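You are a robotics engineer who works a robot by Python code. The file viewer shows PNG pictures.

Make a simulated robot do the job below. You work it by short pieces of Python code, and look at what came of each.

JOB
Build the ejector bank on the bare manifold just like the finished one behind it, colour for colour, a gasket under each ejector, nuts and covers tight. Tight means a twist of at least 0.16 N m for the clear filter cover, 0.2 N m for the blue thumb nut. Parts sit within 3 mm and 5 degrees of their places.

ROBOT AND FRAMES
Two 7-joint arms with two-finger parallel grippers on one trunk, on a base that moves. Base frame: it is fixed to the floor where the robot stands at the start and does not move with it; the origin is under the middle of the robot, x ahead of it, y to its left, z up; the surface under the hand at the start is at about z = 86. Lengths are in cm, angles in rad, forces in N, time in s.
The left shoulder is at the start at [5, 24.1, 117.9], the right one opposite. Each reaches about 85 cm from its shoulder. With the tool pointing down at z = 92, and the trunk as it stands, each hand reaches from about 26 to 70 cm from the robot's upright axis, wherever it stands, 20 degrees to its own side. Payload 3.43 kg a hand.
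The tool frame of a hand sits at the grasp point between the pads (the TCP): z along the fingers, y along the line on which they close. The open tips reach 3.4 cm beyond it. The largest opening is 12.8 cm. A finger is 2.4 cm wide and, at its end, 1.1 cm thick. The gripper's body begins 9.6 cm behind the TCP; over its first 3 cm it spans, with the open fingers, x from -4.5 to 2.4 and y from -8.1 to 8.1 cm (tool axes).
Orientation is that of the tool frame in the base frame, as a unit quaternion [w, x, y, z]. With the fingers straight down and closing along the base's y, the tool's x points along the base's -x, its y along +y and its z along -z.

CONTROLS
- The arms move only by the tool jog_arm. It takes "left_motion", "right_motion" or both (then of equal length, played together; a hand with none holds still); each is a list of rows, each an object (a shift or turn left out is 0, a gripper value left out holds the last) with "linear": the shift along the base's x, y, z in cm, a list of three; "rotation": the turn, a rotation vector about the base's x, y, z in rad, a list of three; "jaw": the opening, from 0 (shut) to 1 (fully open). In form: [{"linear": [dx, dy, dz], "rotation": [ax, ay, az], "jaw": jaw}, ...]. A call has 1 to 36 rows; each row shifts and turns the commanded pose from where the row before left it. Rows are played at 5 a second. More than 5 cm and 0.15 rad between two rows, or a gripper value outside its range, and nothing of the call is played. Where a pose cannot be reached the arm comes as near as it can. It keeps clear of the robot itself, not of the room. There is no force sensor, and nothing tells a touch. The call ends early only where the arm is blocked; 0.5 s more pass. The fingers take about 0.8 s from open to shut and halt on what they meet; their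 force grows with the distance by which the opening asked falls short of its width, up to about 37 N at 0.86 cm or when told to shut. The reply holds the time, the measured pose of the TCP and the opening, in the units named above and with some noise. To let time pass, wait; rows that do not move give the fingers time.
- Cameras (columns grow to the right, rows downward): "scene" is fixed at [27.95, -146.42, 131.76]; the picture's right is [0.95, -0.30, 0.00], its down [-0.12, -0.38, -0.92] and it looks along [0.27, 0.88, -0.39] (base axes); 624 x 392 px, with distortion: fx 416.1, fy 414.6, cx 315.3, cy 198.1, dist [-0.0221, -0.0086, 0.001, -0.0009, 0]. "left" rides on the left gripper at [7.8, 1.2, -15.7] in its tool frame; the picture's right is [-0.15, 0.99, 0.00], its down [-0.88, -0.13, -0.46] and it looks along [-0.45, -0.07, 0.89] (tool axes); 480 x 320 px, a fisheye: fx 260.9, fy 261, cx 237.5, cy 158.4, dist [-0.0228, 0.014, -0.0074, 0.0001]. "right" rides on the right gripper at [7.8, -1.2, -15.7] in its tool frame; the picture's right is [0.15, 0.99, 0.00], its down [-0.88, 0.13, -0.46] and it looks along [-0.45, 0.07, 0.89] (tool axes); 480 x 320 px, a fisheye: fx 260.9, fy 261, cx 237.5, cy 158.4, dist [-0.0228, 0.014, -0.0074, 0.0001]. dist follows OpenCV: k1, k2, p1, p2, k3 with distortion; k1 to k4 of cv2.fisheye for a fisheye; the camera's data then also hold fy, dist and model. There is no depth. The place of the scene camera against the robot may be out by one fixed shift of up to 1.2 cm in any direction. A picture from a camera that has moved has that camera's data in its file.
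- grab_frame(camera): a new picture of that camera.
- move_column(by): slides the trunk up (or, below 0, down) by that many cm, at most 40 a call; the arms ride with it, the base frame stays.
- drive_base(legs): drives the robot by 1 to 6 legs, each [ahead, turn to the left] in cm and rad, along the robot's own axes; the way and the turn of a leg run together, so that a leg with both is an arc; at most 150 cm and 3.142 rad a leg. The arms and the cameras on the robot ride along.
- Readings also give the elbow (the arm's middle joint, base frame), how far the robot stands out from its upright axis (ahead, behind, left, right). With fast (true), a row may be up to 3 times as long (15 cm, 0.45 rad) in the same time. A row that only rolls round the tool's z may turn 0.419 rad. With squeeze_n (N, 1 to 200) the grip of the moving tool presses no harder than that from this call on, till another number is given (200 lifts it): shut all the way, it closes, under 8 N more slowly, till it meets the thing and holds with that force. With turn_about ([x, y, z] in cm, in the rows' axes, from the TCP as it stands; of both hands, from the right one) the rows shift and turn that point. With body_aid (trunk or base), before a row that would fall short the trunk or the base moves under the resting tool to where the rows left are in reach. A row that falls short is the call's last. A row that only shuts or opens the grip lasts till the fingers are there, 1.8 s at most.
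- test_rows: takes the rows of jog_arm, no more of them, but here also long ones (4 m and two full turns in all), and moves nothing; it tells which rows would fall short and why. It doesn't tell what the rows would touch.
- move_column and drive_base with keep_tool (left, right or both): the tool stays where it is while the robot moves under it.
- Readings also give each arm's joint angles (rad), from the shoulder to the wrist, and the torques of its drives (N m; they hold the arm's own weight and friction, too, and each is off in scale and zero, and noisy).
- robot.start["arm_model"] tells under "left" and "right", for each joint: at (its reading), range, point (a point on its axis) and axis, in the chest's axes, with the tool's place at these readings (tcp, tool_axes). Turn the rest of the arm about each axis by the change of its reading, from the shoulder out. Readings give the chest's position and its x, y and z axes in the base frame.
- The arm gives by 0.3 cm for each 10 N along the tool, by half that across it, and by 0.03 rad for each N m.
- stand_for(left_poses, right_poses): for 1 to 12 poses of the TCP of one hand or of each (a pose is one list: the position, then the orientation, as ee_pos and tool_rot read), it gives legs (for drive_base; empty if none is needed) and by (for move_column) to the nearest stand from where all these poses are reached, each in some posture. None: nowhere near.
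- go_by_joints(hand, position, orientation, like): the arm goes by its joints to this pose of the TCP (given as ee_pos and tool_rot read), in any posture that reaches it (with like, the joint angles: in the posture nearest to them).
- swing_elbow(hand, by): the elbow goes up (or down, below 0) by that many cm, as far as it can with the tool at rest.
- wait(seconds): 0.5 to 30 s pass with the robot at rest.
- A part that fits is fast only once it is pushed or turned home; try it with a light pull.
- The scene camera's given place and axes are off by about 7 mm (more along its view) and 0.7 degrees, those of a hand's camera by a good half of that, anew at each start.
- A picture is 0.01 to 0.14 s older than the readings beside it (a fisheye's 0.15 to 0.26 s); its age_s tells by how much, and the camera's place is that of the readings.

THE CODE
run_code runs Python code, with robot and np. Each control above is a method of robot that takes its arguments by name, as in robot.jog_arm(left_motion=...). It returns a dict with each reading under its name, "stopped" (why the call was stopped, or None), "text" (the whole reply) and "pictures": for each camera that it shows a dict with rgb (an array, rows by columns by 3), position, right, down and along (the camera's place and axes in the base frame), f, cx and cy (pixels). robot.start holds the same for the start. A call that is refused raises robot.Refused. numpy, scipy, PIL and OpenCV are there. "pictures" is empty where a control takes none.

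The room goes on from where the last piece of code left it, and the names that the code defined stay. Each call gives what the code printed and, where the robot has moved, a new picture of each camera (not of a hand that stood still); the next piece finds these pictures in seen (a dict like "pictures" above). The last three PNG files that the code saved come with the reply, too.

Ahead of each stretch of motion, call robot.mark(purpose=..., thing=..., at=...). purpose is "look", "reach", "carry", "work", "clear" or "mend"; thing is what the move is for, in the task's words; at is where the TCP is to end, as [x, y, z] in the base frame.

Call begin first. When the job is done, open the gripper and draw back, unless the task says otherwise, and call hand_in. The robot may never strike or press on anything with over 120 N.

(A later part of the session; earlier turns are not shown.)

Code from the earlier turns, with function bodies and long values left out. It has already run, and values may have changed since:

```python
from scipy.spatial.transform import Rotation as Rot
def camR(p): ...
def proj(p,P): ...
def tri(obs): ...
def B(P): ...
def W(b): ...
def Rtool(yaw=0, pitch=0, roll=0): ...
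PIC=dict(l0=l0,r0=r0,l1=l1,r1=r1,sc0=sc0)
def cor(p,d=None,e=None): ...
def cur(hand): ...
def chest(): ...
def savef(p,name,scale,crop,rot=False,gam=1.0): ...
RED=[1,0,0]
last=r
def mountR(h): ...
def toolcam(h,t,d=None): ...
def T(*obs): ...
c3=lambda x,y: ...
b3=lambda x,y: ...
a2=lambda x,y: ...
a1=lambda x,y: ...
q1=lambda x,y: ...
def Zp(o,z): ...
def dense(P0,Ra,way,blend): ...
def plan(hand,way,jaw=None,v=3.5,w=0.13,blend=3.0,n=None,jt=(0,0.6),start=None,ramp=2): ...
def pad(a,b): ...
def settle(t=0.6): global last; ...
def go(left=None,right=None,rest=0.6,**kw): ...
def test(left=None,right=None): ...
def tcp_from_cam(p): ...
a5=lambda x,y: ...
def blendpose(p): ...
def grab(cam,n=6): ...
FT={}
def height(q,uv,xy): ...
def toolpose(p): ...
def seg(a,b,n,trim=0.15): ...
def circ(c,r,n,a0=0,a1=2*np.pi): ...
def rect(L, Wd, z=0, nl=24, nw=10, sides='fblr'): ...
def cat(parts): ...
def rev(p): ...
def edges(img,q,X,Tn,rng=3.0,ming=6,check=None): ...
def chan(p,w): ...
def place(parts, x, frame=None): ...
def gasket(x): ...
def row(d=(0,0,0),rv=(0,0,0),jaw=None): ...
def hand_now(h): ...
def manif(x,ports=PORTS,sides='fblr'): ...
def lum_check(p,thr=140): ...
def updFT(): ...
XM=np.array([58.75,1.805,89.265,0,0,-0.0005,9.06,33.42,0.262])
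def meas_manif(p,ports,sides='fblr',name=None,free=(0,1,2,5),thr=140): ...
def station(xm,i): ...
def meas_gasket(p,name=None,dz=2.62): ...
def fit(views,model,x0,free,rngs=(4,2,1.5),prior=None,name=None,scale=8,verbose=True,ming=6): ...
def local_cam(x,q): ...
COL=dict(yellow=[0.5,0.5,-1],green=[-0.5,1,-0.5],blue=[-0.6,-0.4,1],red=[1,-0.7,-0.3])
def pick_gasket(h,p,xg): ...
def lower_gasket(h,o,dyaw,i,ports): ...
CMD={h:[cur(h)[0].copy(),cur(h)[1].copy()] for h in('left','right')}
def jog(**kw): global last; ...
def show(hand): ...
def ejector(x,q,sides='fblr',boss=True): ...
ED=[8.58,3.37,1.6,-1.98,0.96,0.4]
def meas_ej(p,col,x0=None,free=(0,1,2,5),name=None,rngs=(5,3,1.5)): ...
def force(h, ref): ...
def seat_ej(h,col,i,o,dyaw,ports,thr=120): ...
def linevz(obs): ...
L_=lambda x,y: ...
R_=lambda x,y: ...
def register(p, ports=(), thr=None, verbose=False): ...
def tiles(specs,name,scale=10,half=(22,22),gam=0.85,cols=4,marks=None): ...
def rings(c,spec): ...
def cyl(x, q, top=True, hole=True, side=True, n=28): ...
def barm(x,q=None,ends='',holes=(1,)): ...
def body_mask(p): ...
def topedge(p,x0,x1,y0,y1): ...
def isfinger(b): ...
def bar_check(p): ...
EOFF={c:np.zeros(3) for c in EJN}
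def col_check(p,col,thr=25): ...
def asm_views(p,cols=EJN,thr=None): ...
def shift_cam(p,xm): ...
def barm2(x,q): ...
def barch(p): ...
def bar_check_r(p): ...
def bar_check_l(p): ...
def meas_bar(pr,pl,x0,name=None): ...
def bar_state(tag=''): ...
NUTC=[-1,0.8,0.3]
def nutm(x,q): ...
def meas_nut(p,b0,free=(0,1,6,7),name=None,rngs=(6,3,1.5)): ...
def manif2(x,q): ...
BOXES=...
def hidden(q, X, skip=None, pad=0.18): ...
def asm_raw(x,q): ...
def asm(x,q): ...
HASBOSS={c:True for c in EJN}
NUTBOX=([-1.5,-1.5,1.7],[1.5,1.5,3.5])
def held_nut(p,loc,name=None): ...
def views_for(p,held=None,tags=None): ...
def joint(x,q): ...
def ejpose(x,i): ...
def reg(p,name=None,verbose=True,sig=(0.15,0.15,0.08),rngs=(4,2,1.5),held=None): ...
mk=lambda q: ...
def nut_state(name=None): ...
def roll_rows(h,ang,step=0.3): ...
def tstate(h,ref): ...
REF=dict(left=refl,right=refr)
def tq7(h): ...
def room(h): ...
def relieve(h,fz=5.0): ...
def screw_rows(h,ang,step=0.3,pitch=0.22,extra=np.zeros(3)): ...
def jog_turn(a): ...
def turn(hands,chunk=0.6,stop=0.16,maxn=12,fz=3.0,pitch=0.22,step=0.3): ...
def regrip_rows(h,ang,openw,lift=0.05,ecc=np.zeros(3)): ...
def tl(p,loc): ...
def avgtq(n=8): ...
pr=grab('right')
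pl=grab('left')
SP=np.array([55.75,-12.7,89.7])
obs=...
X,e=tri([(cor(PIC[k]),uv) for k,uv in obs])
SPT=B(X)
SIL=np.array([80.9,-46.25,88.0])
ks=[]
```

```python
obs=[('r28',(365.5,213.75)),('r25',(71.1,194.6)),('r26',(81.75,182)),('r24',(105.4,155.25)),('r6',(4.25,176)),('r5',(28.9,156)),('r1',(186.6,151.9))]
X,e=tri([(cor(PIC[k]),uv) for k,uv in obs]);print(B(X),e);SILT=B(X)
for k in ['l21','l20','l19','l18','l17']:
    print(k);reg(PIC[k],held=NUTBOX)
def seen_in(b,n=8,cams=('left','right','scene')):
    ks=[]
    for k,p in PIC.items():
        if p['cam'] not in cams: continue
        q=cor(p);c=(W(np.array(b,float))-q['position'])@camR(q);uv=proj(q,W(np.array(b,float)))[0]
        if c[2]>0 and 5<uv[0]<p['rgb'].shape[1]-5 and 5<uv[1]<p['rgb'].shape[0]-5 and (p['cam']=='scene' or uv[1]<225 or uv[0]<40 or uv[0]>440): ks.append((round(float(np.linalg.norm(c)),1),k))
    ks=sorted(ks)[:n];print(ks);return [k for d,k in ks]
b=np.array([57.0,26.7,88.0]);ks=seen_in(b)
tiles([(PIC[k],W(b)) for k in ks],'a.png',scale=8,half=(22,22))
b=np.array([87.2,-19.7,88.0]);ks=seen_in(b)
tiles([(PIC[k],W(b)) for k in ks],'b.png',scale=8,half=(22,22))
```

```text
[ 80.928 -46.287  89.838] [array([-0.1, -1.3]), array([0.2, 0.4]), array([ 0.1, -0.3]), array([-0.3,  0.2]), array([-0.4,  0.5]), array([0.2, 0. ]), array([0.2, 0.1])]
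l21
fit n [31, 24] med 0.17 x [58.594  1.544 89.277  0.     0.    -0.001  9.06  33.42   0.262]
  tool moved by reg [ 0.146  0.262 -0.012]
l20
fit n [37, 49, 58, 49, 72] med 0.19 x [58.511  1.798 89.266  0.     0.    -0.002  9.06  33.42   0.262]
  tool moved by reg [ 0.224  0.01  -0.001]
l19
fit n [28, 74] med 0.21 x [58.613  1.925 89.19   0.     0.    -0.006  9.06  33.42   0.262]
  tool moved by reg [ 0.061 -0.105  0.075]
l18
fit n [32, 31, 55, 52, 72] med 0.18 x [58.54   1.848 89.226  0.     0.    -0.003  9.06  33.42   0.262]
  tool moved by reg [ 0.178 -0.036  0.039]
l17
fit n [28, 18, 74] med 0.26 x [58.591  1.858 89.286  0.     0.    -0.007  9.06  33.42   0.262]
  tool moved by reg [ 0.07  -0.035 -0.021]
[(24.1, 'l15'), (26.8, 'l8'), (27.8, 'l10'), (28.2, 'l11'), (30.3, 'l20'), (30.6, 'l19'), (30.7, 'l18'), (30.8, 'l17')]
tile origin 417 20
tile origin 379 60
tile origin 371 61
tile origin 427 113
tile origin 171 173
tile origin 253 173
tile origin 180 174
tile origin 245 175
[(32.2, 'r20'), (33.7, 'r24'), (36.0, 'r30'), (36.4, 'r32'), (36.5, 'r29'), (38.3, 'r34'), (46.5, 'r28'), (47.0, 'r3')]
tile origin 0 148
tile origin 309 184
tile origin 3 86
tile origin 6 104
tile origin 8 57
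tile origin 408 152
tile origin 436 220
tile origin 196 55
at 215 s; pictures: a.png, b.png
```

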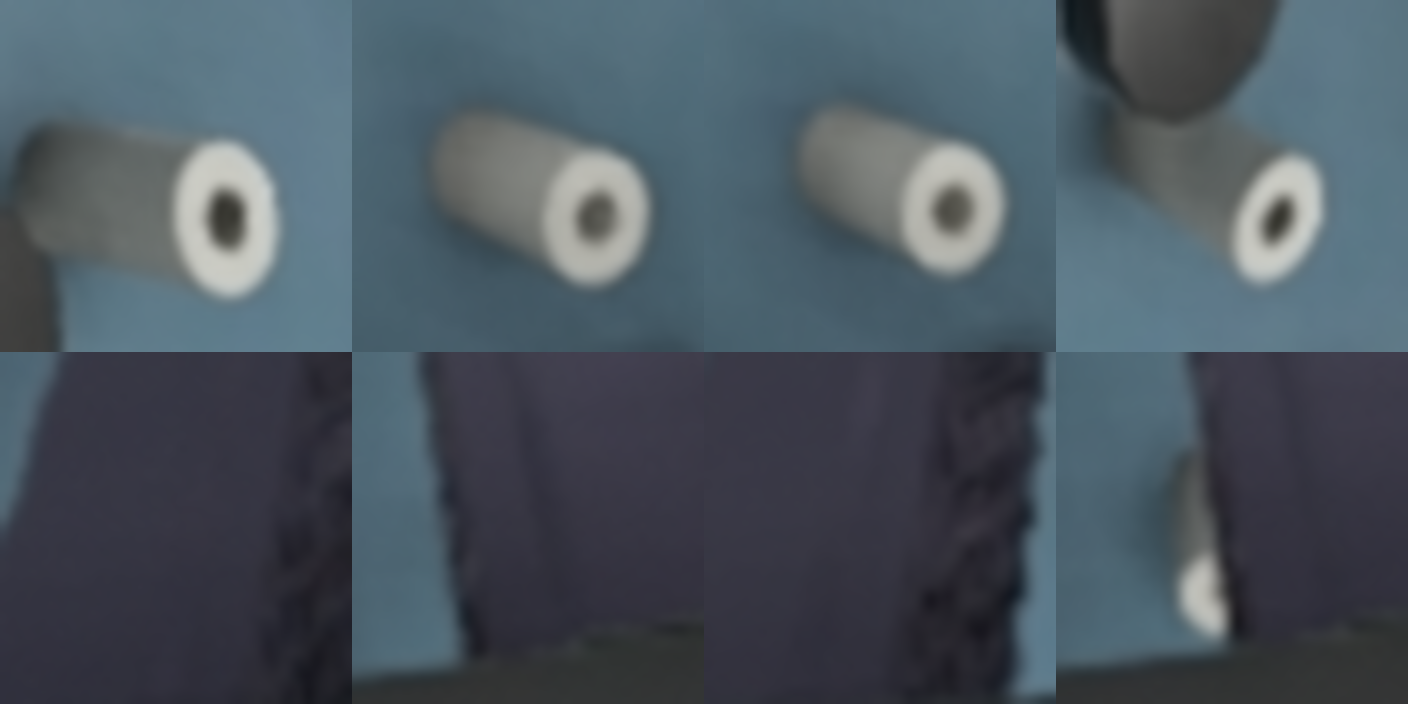

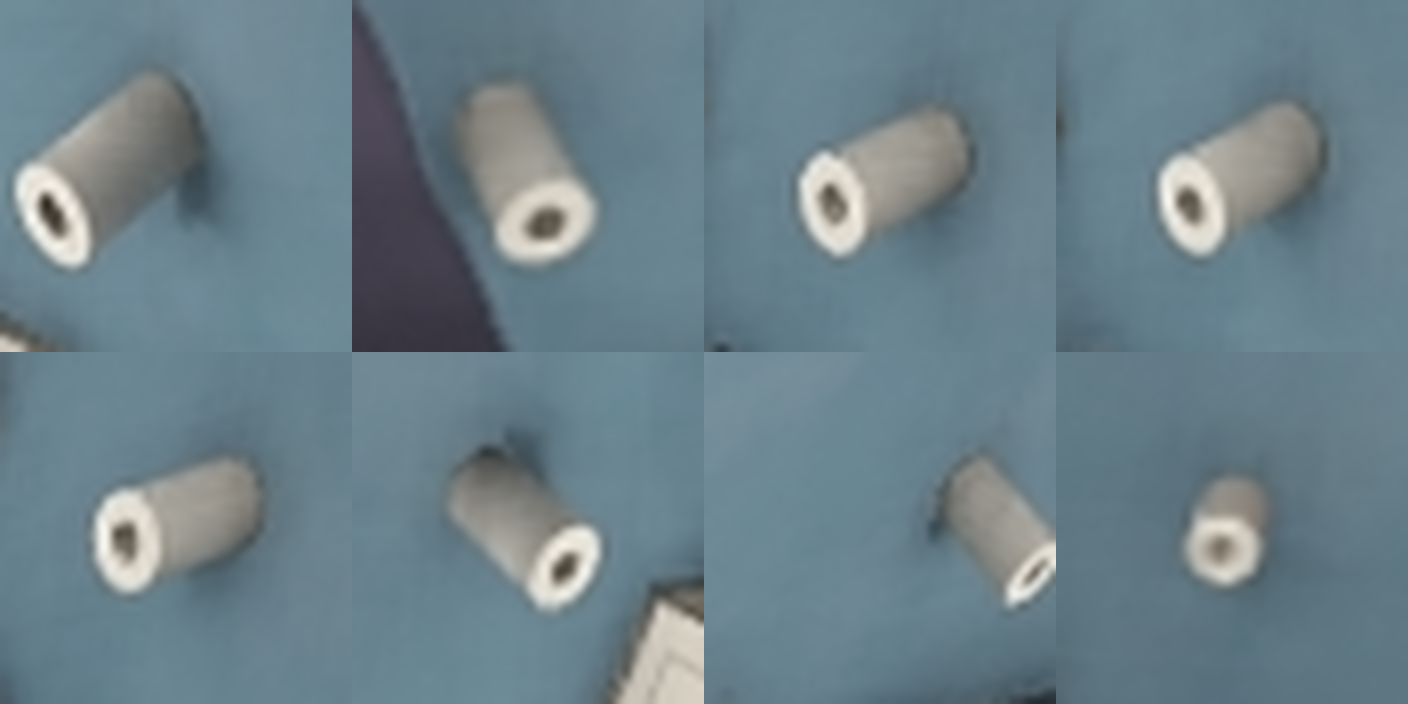

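```python
print(RED,NUTC,COL,ED,BOXES,FT)
def sil_pts(x,q,prof,n=5):
    # outline of a body of revolution between the rings of prof [(r,z),...] (from the top down), counter-clockwise as seen
    c=local_cam(x,q);a=np.arctan2(c[1],c[0]);d=np.hypot(c[0],c[1]);P=[];Tn=[]
    for (r0,z0),(r1,z1) in zip(prof[:-1],prof[1:]):
        s=(r1-r0)/(z1-z0);cw=(r0+s*(c[2]-z0))/d
        if abs(cw)>=1: continue
        w=np.arccos(cw)
        for sg in(1,-1):
            e=np.array([np.cos(a+sg*w),np.sin(a+sg*w),0]);A=e*r0+[0,0,z0];Bq=e*r1+[0,0,z1];t=(A-Bq)/np.linalg.norm(A-Bq)*sg
            for f in np.linspace(0.15,0.85,n): P.append(A+(Bq-A)*f);Tn.append(t)
    return np.array(P),np.array(Tn)
def near_arc(x,q,r,z,n=10,shrink=0.9):
    c=local_cam(x,q);a=np.arctan2(c[1],c[0]);w=np.arccos(min(0.99,r/np.hypot(c[0],c[1])))*shrink;return circ((0,0,z),r,n,a-w,a+w)
def elm(x,q):
    r,h,hr=x[6:9]
    return place(cat([circ((0,0,0),r,28),rev(circ((0,0,0),hr,12)),sil_pts(x,q,[(r,0),(r,-h)],6),near_arc(x,q,r,-h)]),x)
WH=(1,0,-0.3)
E1=fit([(cor(PIC[k]),chan(PIC[k],WH)) for k in['l15','l8','l10','l11']],elm,[57.0,26.7,89.1,0,0,0,0.75,2.85,0.3],(0,1,2,6,7,8),rngs=(4,2,1.5),name='a.png')
E2=fit([(cor(PIC[k]),chan(PIC[k],WH)) for k in['r20','r24','r30','r32','r34']],elm,[87.2,-19.7,89.1,0,0,0,0.75,2.85,0.3],(0,1,2,6,7,8),rngs=(4,2,1.5),name='b.png',scale=6)
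```

```text
[1, 0, 0] [-1, 0.8, 0.3] {'yellow': [0.5, 0.5, -1], 'green': [-0.5, 1, -0.5], 'blue': [-0.6, -0.4, 1], 'red': [1, -0.7, -0.3]} [8.58, 3.37, 1.63, -1.99, 0.96, 0.4] [(array([ -4.3, -10.7,   0. ]), array([ 4.3, -7.3,  3. ])), (array([-4.3, -4.7,  0. ]), array([ 4.3, -1.3,  3. ])), (array([-4.3,  1.3,  0. ]), array([4.3, 4.7, 3. ])), (array([-4.3,  7.3,  0. ]), array([ 4.3, 10.7,  3. ])), (array([  1.78, -16.2 ,   3.  ]), array([ 3.78, 16.2 ,  3.8 ]))] {'right': array([-0.036,  0.043,  3.05 ,  1.061,  0.104]), 'left': array([-0.005, -0.032,  2.938,  1.097,  0.046])}
fit n [49, 62, 62, 44] med 0.36 x [57.109 27.059 89.07   0.     0.     0.     0.782  2.727  0.3  ]
fit n [41, 62, 62, 61, 62] med 0.23 x [ 87.229 -19.792  89.097   0.      0.      0.      0.764   2.6     0.308]
at 215 s; pictures: a.png, b.png
```

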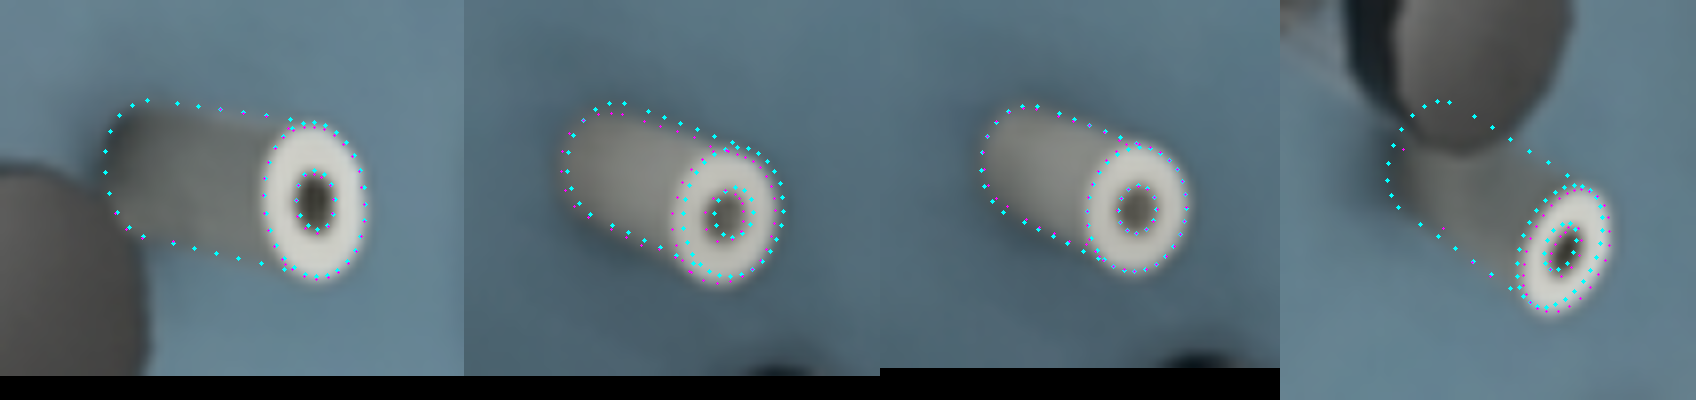

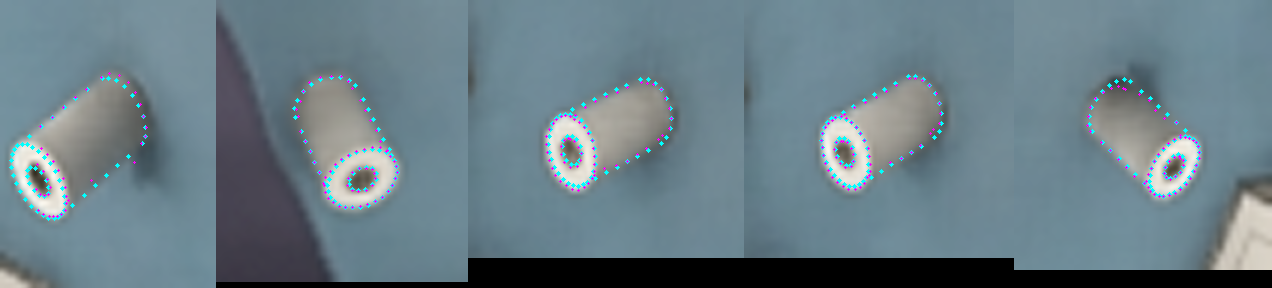

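```python
def Wb(*a): return W(np.array(a,float))
def Wl(*a): return [float(t) for t in Wb(*a)]
Pr,Rr=cur('right');Pl,Rl=cur('left')
rr=plan('right',[(Pr+[0,0,3.5],Rr,2.0),(Wb(78.5,-27,101),Rtool(-0.9,0,0),6.0),(Wb(80.93,-46.29,98),Rtool(-0.6,0,0),3.0),(Wb(80.93,-46.29,94.0),Rtool(-0.6,0,0))],v=3.5,w=0.13)
lr=plan('left',[(Pl+[0,0,3.2],Rl,1.5),(Wb(57.1,27.05,99),Rtool(-0.2,0,0),3.0),(Wb(57.1,27.05,93.3),Rtool(0,0,0))],v=3.5,w=0.13)
print(len(rr),len(lr));test(lr,rr)
```

```text
16 14
16 every row is in reach
at 215 s; pictures: scene
```

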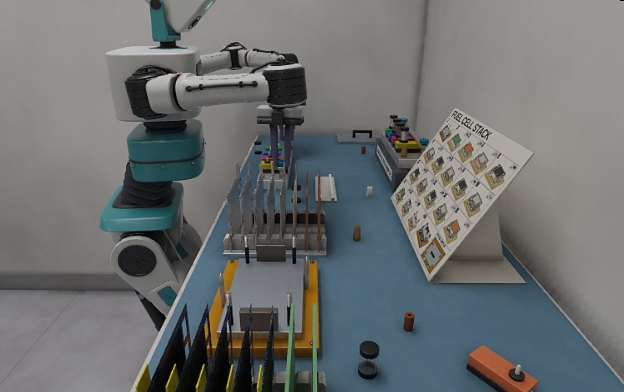

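```python
robot.mark(purpose='clear',thing='blue thumb nuts',at=[float(a) for a in Pr])
jog(left_motion=[row(jaw=3.6)],right_motion=[row(jaw=3.6)])
print(last['left_width'],last['right_width'])
robot.mark(purpose='reach',thing='brass silencer (right hand), white filter element (left hand)',at=Wl(80.93,-46.29,89.6))
go(left=lr,right=rr)
pr=grab('right');pl=grab('left');PIC['r35']=pr;PIC['l22']=pl
def silm(x,q):
    rt,rb,h=x[6:9];prof=[(rt,0),(rb,-h+0.8)]
    return place(cat([circ((0,0,0),rt,20),sil_pts(x,q,prof,6),sil_pts(x,q,[(rb,-h+0.8),(rb,-h)],2),near_arc(x,q,rb,-h)]),x)
BR=(1,0.3,-1.3)
S=fit([(cor(PIC[k]),chan(PIC[k],BR)) for k in['r35','r26','r24','r6']],silm,[*SILT,0,0,0,0.52,0.8,3.55],(0,1,2,6,7,8),name='a.png',scale=7)
S1=fit([(cor(pr),chan(pr,BR))],silm,S,(0,1))
e1=fit([(cor(pl),chan(pl,WH))],elm,[*E1[:2],89.07,0,0,0,0.76,2.8,0.3],(0,1,6,8),name='b.png',scale=10)
print(B(toolpose(pr)[0]),B(toolpose(pl)[0]))
```

```text
3.54 3.57
left B [57.12 27.28 93.28] rot [-0.     0.002 -0.008] w 3.54 | err [-0.1   0.1   0.18] [-0.003  0.001 -0.007] chest [ 24.75 -14.22 117.6 ] 
    q [ 1.71  1.28 -1.76  2.01  1.59 -1.5   0.53] tq [9.09, -0.75, 5.18, -0.25, -0.01, -0.01, 0.04] t 219.6
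right B [ 80.91 -46.36  94.01] rot [ 0.004  0.003 -0.617] w 3.57 | err [ 0.15 -0.09  0.01] [ 0.005 -0.001 -0.007] chest [ 24.75 -14.22 117.6 ] 
    q [ 1.56  1.1  -1.55  1.48 -1.57  1.58 -1.97] tq [10.46, 0.53, 5.81, 0.02, -0.04, -0.02, 0.04] t 219.6
fit n [45, 46, 46, 34] med 0.21 x [ 81.105 -46.505  89.589   0.      0.      0.      0.584   0.88    3.488]
fit n [46] med 0.14 x [ 81.105 -46.519  89.589   0.      0.      0.      0.584   0.88    3.488]
fit n [57] med 0.13 x [57.126 26.924 89.07   0.     0.     0.     0.774  2.8    0.332]
[ 81.096 -46.284  93.934] [57.072 27.236 93.218]
at 220 s; pictures: scene, right, left, a.png, b.png
```

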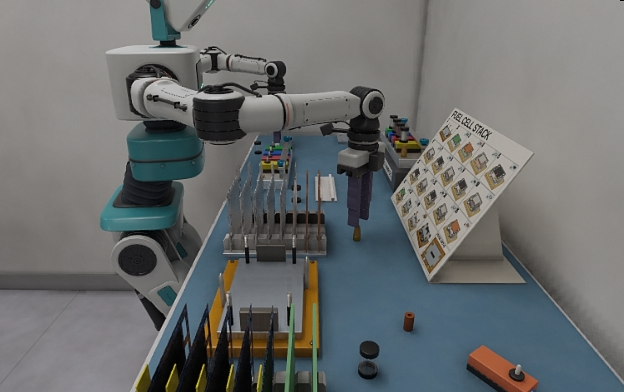

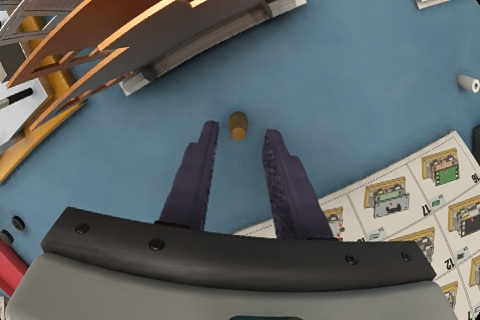

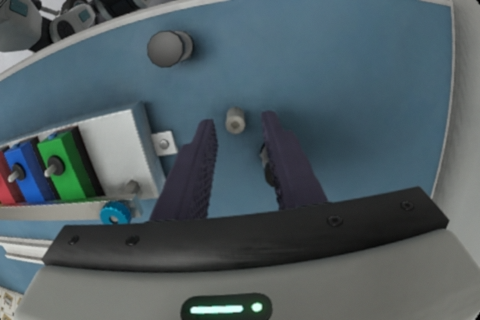

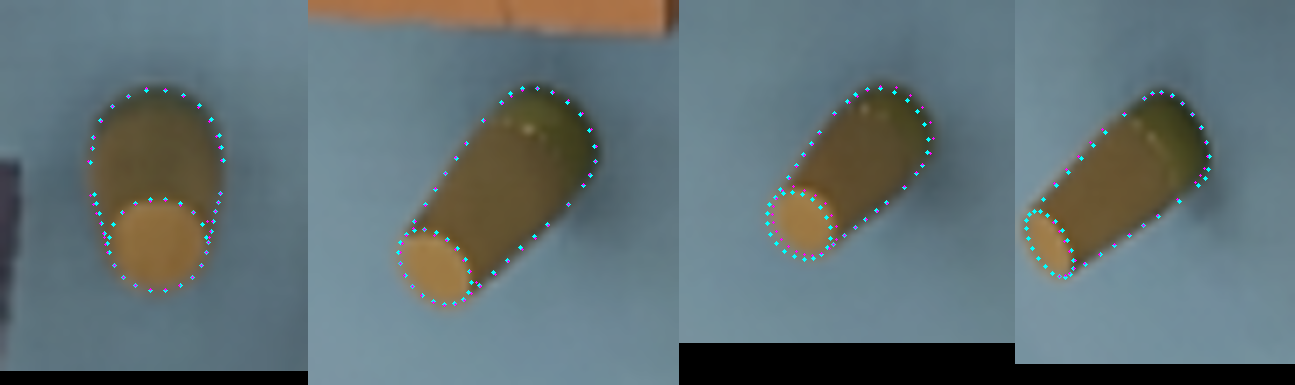

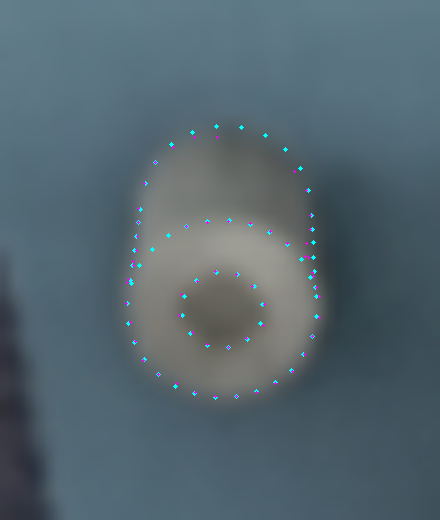

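```python
S1=fit([(cor(pr),chan(pr,BR))],silm,[*S[:2],89.72,0,0,0,*S[6:8],3.5],(0,1,6,7))
def down_rows(h,d,n=None,v=1.6):
    # shift d (bench axes); the sideways part is done in the first half
    d=np.array(d,float);n=n or max(2,int(np.ceil(abs(d[2])/v))+1);k=np.arange(n)+0.5;w=np.minimum(1,np.minimum(k,n-k)/1.5);w/=w.sum()
    s=np.zeros(n);m=max(1,(n+1)//2);s[:m]=1/m
    return [row((d[0]*s[i],d[1]*s[i],d[2]*w[i])) for i in range(n)]
dr=np.array([S1[0],S1[1],89.57])-B(toolpose(pr)[0]);dl=np.array([e1[0],e1[1],90.0])-B(toolpose(pl)[0])
# take the commanded-minus-measured error into account by half
dr-=0.5*B(CMD['right'][0]-cur('right')[0]);dl-=0.5*B(CMD['left'][0]-cur('left')[0])
print(dr,dl)
go(left=down_rows('left',dl,4),right=down_rows('right',dr,4),rest=0.5)
pr=grab('right');pl=grab('left');PIC['r36']=pr;PIC['l23']=pl
def intool(p,b):
    Pt,Rt=toolpose(p);return Rt.T@(W(np.array(b[:3],float))-Pt)
S2=fit([(cor(pr),chan(pr,BR))],silm,S1,(0,1,6,7),name='a.png',scale=10);print(intool(pr,S2),B(toolpose(pr)[0]))
e2=fit([(cor(pl),chan(pl,WH))],elm,e1,(0,1,6,8),name='b.png',scale=10);print(intool(pl,e2),B(toolpose(pl)[0]))
```

```text
fit n [46] med 0.16 x [ 81.061 -46.497  89.72    0.      0.      0.      0.582   0.875   3.5  ]
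[ 0.04  -0.257 -4.361] [ 0.003 -0.264 -3.129]
left B [57.05 26.97 90.01] rot [-0.     0.002 -0.008] w 3.54 | err [-0.17  0.05  0.04] [-0.003  0.001 -0.007] chest [ 24.75 -14.22 117.6 ] 
    q [ 1.64  1.27 -1.78  2.    1.53 -1.43  0.54] tq [9.07, -0.02, 5.27, 0.17, 0.0, -0.02, 0.04] t 221.4
right B [ 81.   -46.39  89.46] rot [ 0.004  0.003 -0.617] w 3.57 | err [ 0.2   0.15 -0.18] [ 0.005 -0.001 -0.007] chest [ 24.75 -14.22 117.6 ] 
    q [ 1.47  1.1  -1.57  1.46 -1.6   1.48 -1.98] tq [10.96, 0.93, 5.78, 0.1, 0.0, 0.0, 0.04] t 221.4
Traceback (most recent call last):
  File "code38", line 15, in f
    out=[((proj(v[0],M(y,v)[0][k])-e)*n).sum(1) for v,(k,e,n) in zip(views,E) if len(k)]
                     ~^^^^^
  File "code38", line 9, in <lambda>
    M=(lambda x,v:model(x,v[0])) if two else (lambda x,v:model(x))
                  ~~~~~^^^^^^^^
  File "code107", line 9, in silm
    return place(cat([circ((0,0,0),rt,20),sil_pts(x,q,prof,6),sil_pts(x,q,[(rb,-h+0.8),(rb,-h)],2),near_arc(x,q,rb,-h)]),x)
                 ~~~^^^^^^^^^^^^^^^^^^^^^^^^^^^^^^^^^^^^^^^^^^^^^^^^^^^^^^^^^^^^^^^^^^^^^^^^^^^^^^^^^^^^^^^^^^^^^^^^^^^^
  File "code32", line 13, in cat
    def cat(parts): return np.vstack([p[0] for p in parts]),np.vstack([p[1] for p in parts])
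                           ~~~~~~~~~^^^^^^^^^^^^^^^^^^^^^^^
ValueError: all the input array dimensions except for the concatenation axis must match exactly, but along dimension 1, the array at index 0 has size 3 and the array at index 1 has size 0
at 221 s; pictures: scene, right, left
```

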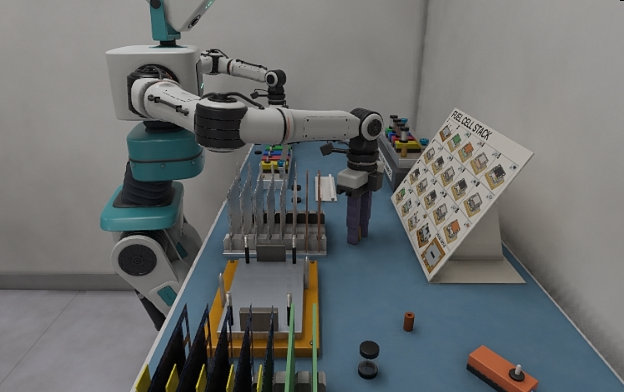

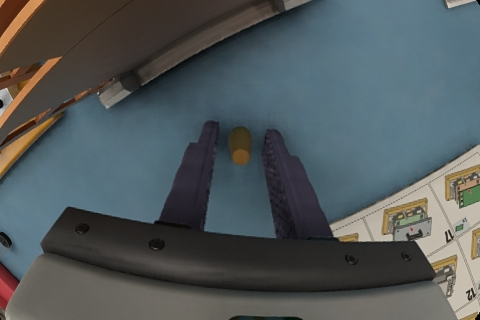

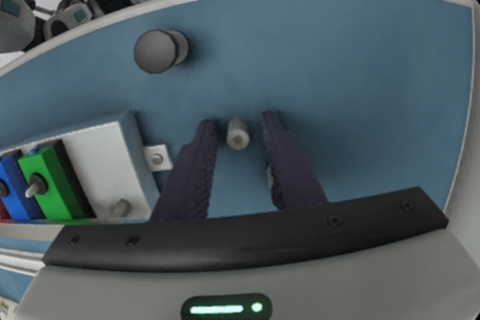

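```python
def sil_pts(x,q,prof,n=5):
    c=local_cam(x,q);a=np.arctan2(c[1],c[0]);d=np.hypot(c[0],c[1]);P=[];Tn=[]
    for (r0,z0),(r1,z1) in zip(prof[:-1],prof[1:]):
        s=(r1-r0)/(z1-z0);w=np.arccos(np.clip((r0+s*(c[2]-z0))/d,-0.95,0.95))
        for sg in(1,-1):
            e=np.array([np.cos(a+sg*w),np.sin(a+sg*w),0]);A=e*r0+[0,0,z0];Bq=e*r1+[0,0,z1];t=(A-Bq)/np.linalg.norm(A-Bq)*sg
            for f in np.linspace(0.15,0.85,n): P.append(A+(Bq-A)*f);Tn.append(t)
    return np.array(P),np.array(Tn)
S2=fit([(cor(pr),chan(pr,BR))],silm,S1,(0,1),name='a.png',scale=10,ming=4);print(intool(pr,S2),B(toolpose(pr)[0]))
S2=fit([(cor(pr),chan(pr,BR))],silm,S2,(0,1,6,7,8),name='a.png',scale=10,ming=4,rngs=(2,1.5));print(intool(pr,S2),B(toolpose(pr)[0]))
e2=fit([(cor(pl),chan(pl,WH))],elm,e1,(0,1,6,8),name='b.png',scale=10);print(intool(pl,e2),B(toolpose(pl)[0]))
```

```text
fit n [45] med 0.24 x [ 80.947 -46.349  89.72    0.      0.      0.      0.582   0.875   3.5  ]
[ 0.043 -0.067 -0.287] [ 81.019 -46.318  89.432]
fit n [45] med 0.15 x [ 80.948 -46.351  89.72    0.      0.      0.      0.585   0.901   3.466]
[ 0.04  -0.068 -0.288] [ 81.019 -46.318  89.432]
fit n [52] med 0.14 x [57.098 26.949 89.07   0.     0.     0.     0.78   2.8    0.322]
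[-0.061 -0.076  0.992] [57.04  27.026 90.063]
at 221 s; pictures: a.png, b.png
```

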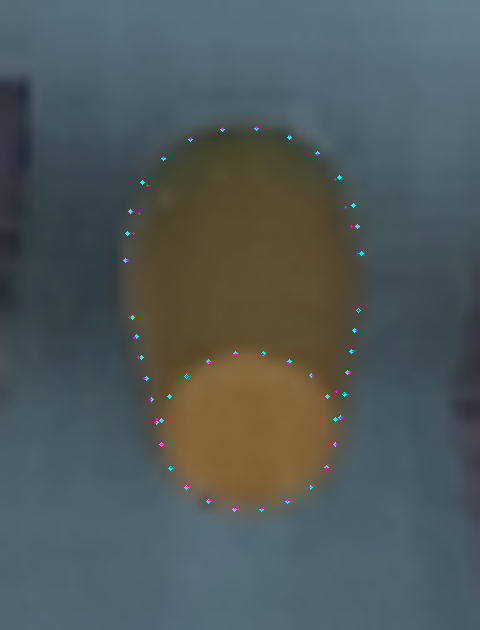

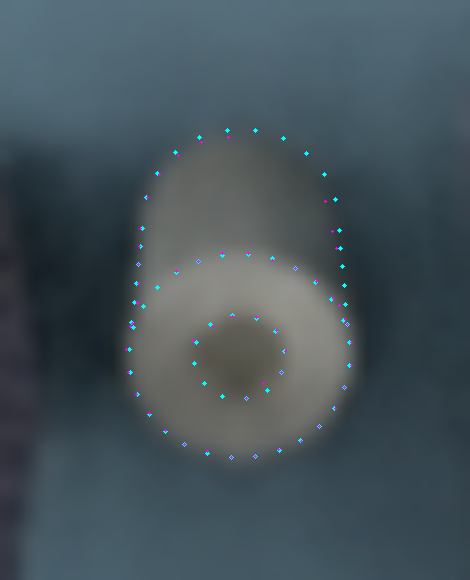

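```python
jog(left_motion=[row((0.05,-0.05,0),jaw=2.2),row(jaw=0)],right_motion=[row((-0.15,-0.1,0.4),jaw=2.4),row(jaw=0)],squeeze_n=20);settle(0.5)
show('left');show('right')
pr=grab('right');pl=grab('left');PIC['r37']=pr;PIC['l24']=pl
S3=fit([(cor(pr),chan(pr,BR))],silm,S2,(0,1,3,4),name='a.png',scale=10,ming=4,prior=lambda y:y[3:5]/0.05);print(intool(pr,S3),B(toolpose(pr)[0]))
e3=fit([(cor(pl),chan(pl,WH))],elm,e2,(0,1,3,4),name='b.png',scale=10,prior=lambda y:y[3:5]/0.05);print(intool(pl,e3),B(toolpose(pl)[0]))
```

```text
left B [57.08 26.97 90.07] rot [ 0.     0.    -0.008] w 1.42 | err [-0.19  0.09  0.1 ] [-0.002 -0.001 -0.007] chest [ 24.75 -14.22 117.6 ] 
    q [ 1.64  1.27 -1.78  2.01  1.53 -1.43  0.55] tq [8.95, -0.41, 5.34, 0.2, -0.01, -0.01, 0.03] t 223.6
right B [ 80.61 -46.42  89.89] rot [ 0.001  0.004 -0.608] w 1.72 | err [-0.04  0.21 -0.15] [0.003 0.002 0.002] chest [ 24.75 -14.22 117.6 ] 
    q [ 1.48  1.11 -1.57  1.47 -1.6   1.49 -1.98] tq [10.71, 0.6, 5.78, 0.03, -0.02, -0.03, 0.04] t 223.6
fit n [44] med 0.21 x [ 80.812 -46.504  89.72   -0.003  -0.003   0.      0.585   0.901   3.466]
[-0.053  0.004  0.207] [ 80.767 -46.477  89.927]
fit n [26] med 0.27 x [57.238 26.905 89.07   0.008 -0.017  0.     0.78   2.8    0.322]
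[-0.115 -0.09   1.035] [57.127 26.997 90.105]
at 224 s; pictures: scene, right, left, a.png, b.png
```

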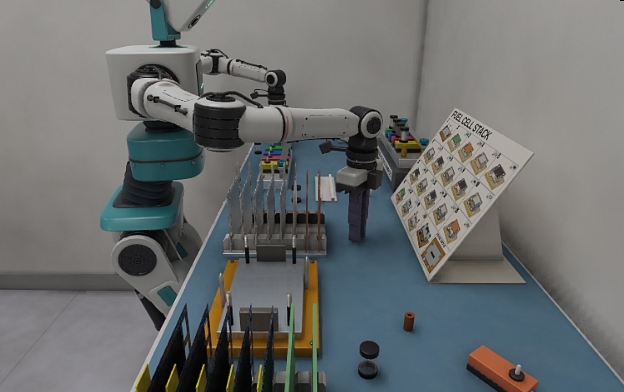

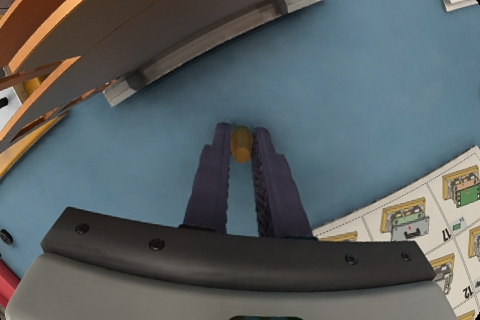

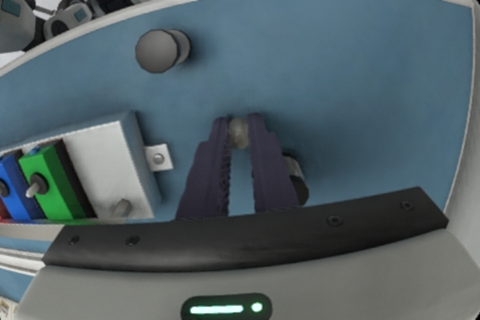

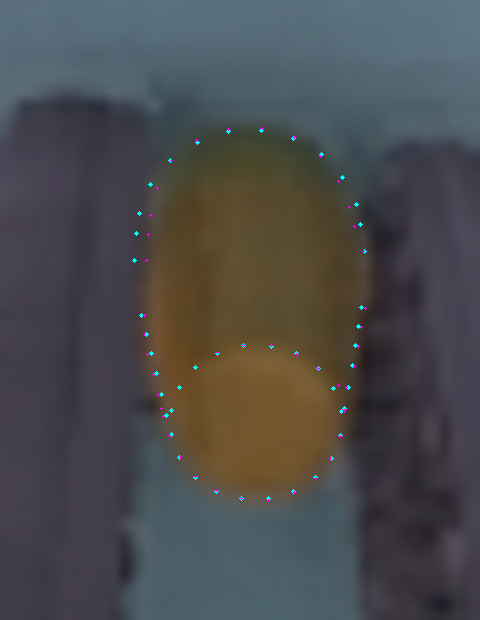

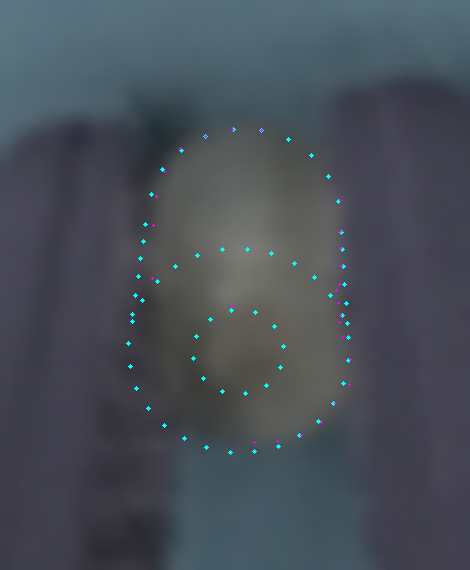

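```python
def boss(i0):
    e=ejpose(XM,i0);return e[:3]+Rot.from_euler('xyz',e[3:6]).apply([ED[3],0,0])
for i in range(4): print(boss(i))
LOC={'right':intool(pr,S3),'left':np.array([-0.04,0,1.03])}
Pr,Rr=cur('right');Pl,Rl=cur('left');b4=boss(3)
rr=plan('right',[(Pr+[0,0,8],Rr,3.0),(Wb(78.5,-28,101),Rtool(-0.5,0,0),6.0),(Wb(SPT[0],SPT[1],100),Rtool(-0.3,0,0),3.0),(Wb(SPT[0],SPT[1],94.4),Rtool(-0.3,0,0))],v=3.5,w=0.13)
lr=plan('left',[(Pl+[0,0,11],Rl,3.5),(Wb(b4[0],b4[1],101),Rtool(0,0,0),2.0),(Wb(b4[0],b4[1],98.7),Rtool(0,0,0))],v=3.0,w=0.13,n=len(rr))
if test(lr,rr):
    robot.mark(purpose='carry',thing='brass silencer (right hand), white filter element (left hand)',at=Wl(SPT[0],SPT[1],93.0))
    go(left=lr,right=rr,rest=0.8)
    REF['left']=np.array(last['left_joint torques']);REF['right']=np.array(last['right_joint torques'])
    pr=grab('right',10);pl=grab('left',10);PIC['r38']=pr;PIC['l25']=pl
    BOXES+= [(np.array([1.4,-15.9,3.5]),np.array([4.2,-13.1,5.2])),(np.array([1.4,13.1,3.5]),np.array([4.2,15.9,5.2]))]
    SILBOX=([-1.0,-1.0,0.0],[1.0,1.0,3.9]);ELBOX=([-0.9,-0.9,0.8],[0.9,0.9,4.0])
    reg(pr,held=SILBOX,name='a.png');reg(pl,held=ELBOX,name='b.png')
```

```text
[56.765 -7.192 92.285]
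[56.79  -1.142 92.285]
[56.743  4.768 92.285]
[56.816 10.87  92.285]
19 every row is in reach
left B [56.82 10.77 98.7 ] rot [0.002 0.    0.002] w 1.41 | err [-0.19 -0.    0.1 ] [-0.    -0.001 -0.004] chest [ 24.77 -14.25 117.38] 
    q [ 1.84  0.88 -1.7   2.17  1.76 -1.54  1.09] tq [10.55, -0.99, 4.83, -1.11, 0.0, -0.02, 0.02] t 228.7
right B [ 56.02 -12.87  94.28] rot [ 0.004 -0.001 -0.3  ] w 1.72 | err [ 0.07  0.06 -0.27] [0.007 0.001 0.002] chest [ 24.77 -14.25 117.38] 
    q [ 1.61  0.4  -1.59  2.15 -1.55  1.55 -0.9 ] tq [10.44, -0.36, 5.3, -0.24, -0.02, -0.03, 0.03] t 228.7
fit n [40, 48, 60, 44, 34] med 0.15 x [58.661  1.879 89.257  0.     0.     0.001  9.06  33.42   0.262]
  tool moved by reg [ 0.072 -0.071  0.008]
fit n [78, 55, 56, 46, 27] med 0.20 x [58.688  1.751 89.276  0.     0.    -0.002  9.06  33.42   0.262]
  tool moved by reg [ 0.051  0.052 -0.011]
at 229 s; pictures: scene, right, left, a.png, b.png
```

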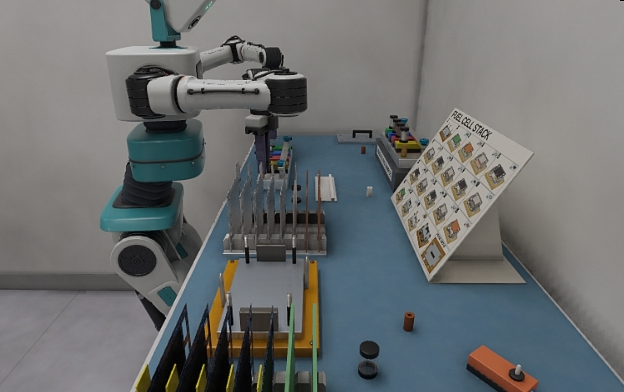

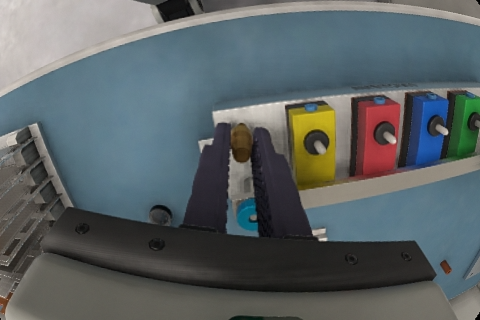

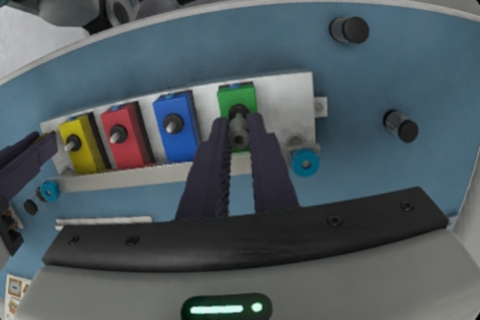

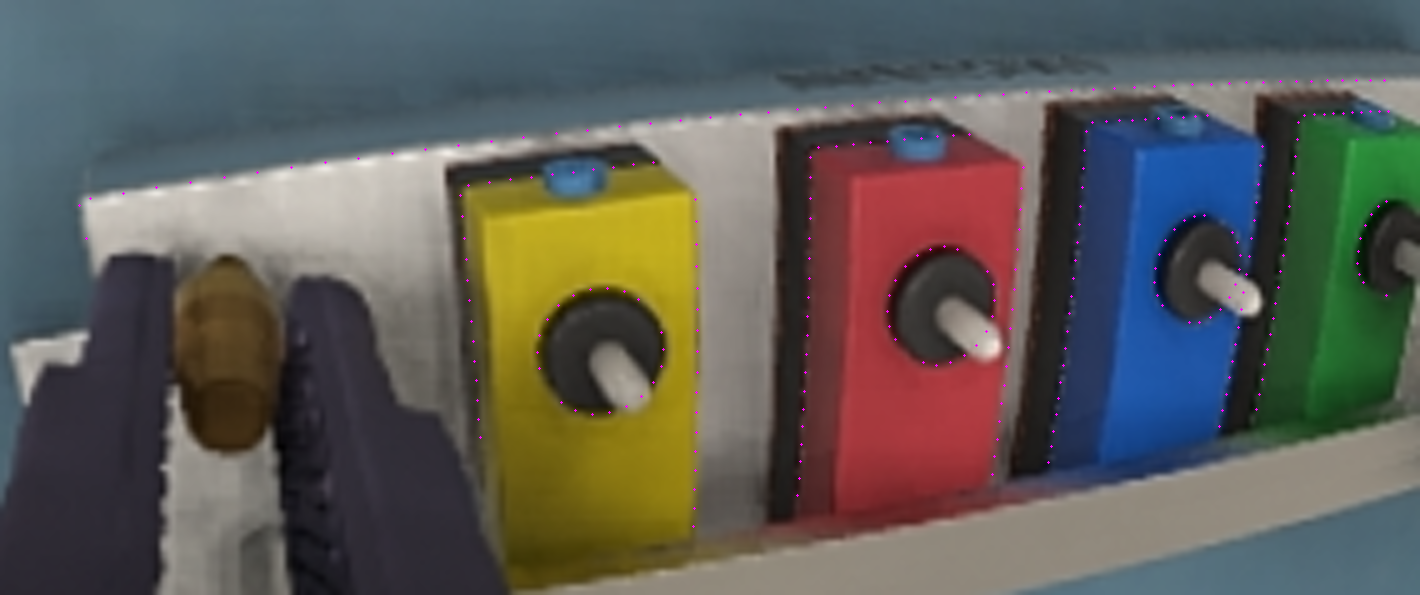

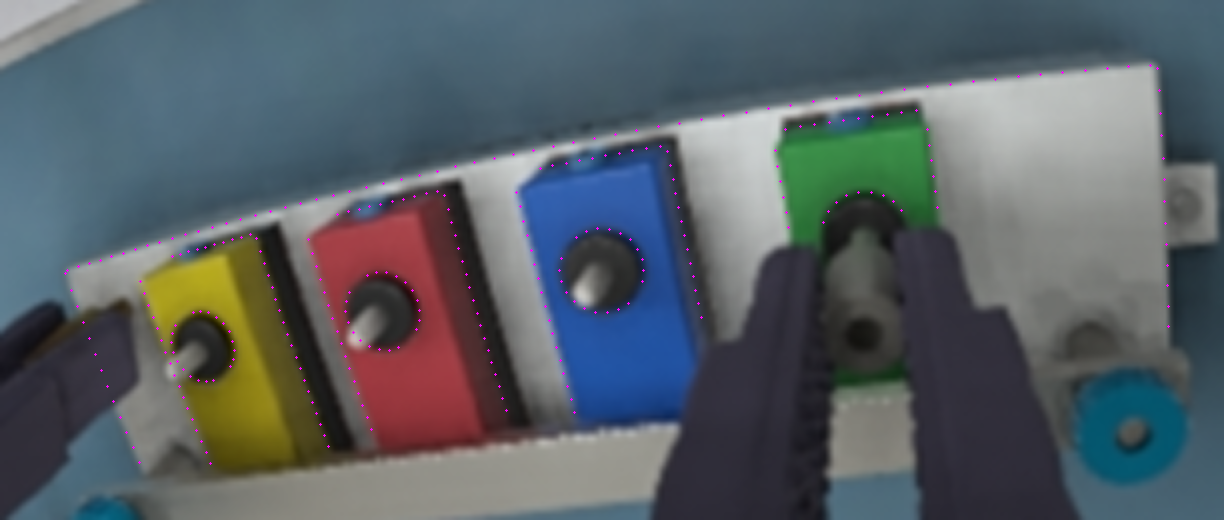

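```python
def spg(x,q):
    r,h=x[6:8];prof=[(r,-0.45),(r,-h+0.15)]
    c=local_cam(x,q);a=np.arctan2(c[1],c[0])
    return place(cat([sil_pts(x,q,prof,6)]),x)
for i in range(3):
    b=boss(i);xs=fit([(cor(pr),chan(pr,(0.33,0.33,0.33))),(cor(pl),chan(pl,(0.33,0.33,0.33)))],spg,[b[0],b[1],94.1,0,0,0,0.3,1.4],(0,1,6),rngs=(2,1.5));print(xs[:2]-b[:2])
mk=np.array([Wb(*boss(i)[:2],z) for i in range(4) for z in(92.685,93.7,94.0,94.3)])
tiles([(pr,Wb(*boss(i)[:2],93.4)) for i in range(3)]+[(pl,Wb(*boss(i)[:2],93.4)) for i in (0,1,2)],'a.png',scale=12,half=(18,18),cols=3,marks=mk)
def held_x(p,loc,dims):
    Pt,Rt=toolpose(p);b=B(Pt+Rt@loc);ax=-B(Rt[:,2]);return np.r_[b,-ax[1],ax[0],0,dims]
x0=held_x(pr,LOC['right'],S2[6:9]);x1=held_x(pl,LOC['left'],[0.76,2.8,0.32])
print(x0,x1)
tiles([(pr,W(x0[:3]-[0,0,1.5]))],'b.png',scale=16,half=(22,28),marks=np.vstack([silm(x0,cor(pr))[0],place(circ((0,0,-0.9),0.33,16),np.r_[SPT,0,0,0])[0]]),gam=0.7)
tiles([(pl,W(x1[:3]-[0,0,2.0]))],'c.png',scale=16,half=(22,28),marks=np.vstack([elm(x1,cor(pl))[0],place(circ((0,0,0.4),0.3,12),np.r_[b4,0,0,0])[0]]),gam=0.6)
```

```text
fit n [12, 12] med 0.10 x [56.779 -7.165 94.1    0.     0.     0.     0.307  1.4  ]
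[0.014 0.028]
fit n [12, 12] med 0.17 x [56.798 -1.14  94.1    0.     0.     0.     0.312  1.4  ]
[0.008 0.003]
fit n [12, 12] med 0.15 x [56.733  4.774 94.1    0.     0.     0.     0.307  1.4  ]
[-0.009  0.006]
tile origin 301 129
tile origin 371 119
tile origin 423 111
tile origin 51 128
tile origin 96 119
tile origin 153 109
[ 56.189 -12.86   94.057   0.003  -0.002   0.      0.585   0.901   3.466] [56.943 10.821 97.712  0.001  0.002  0.     0.76   2.8    0.32 ]
tile origin 219 118
tile origin 216 101
at 229 s; pictures: a.png, b.png, c.png
```

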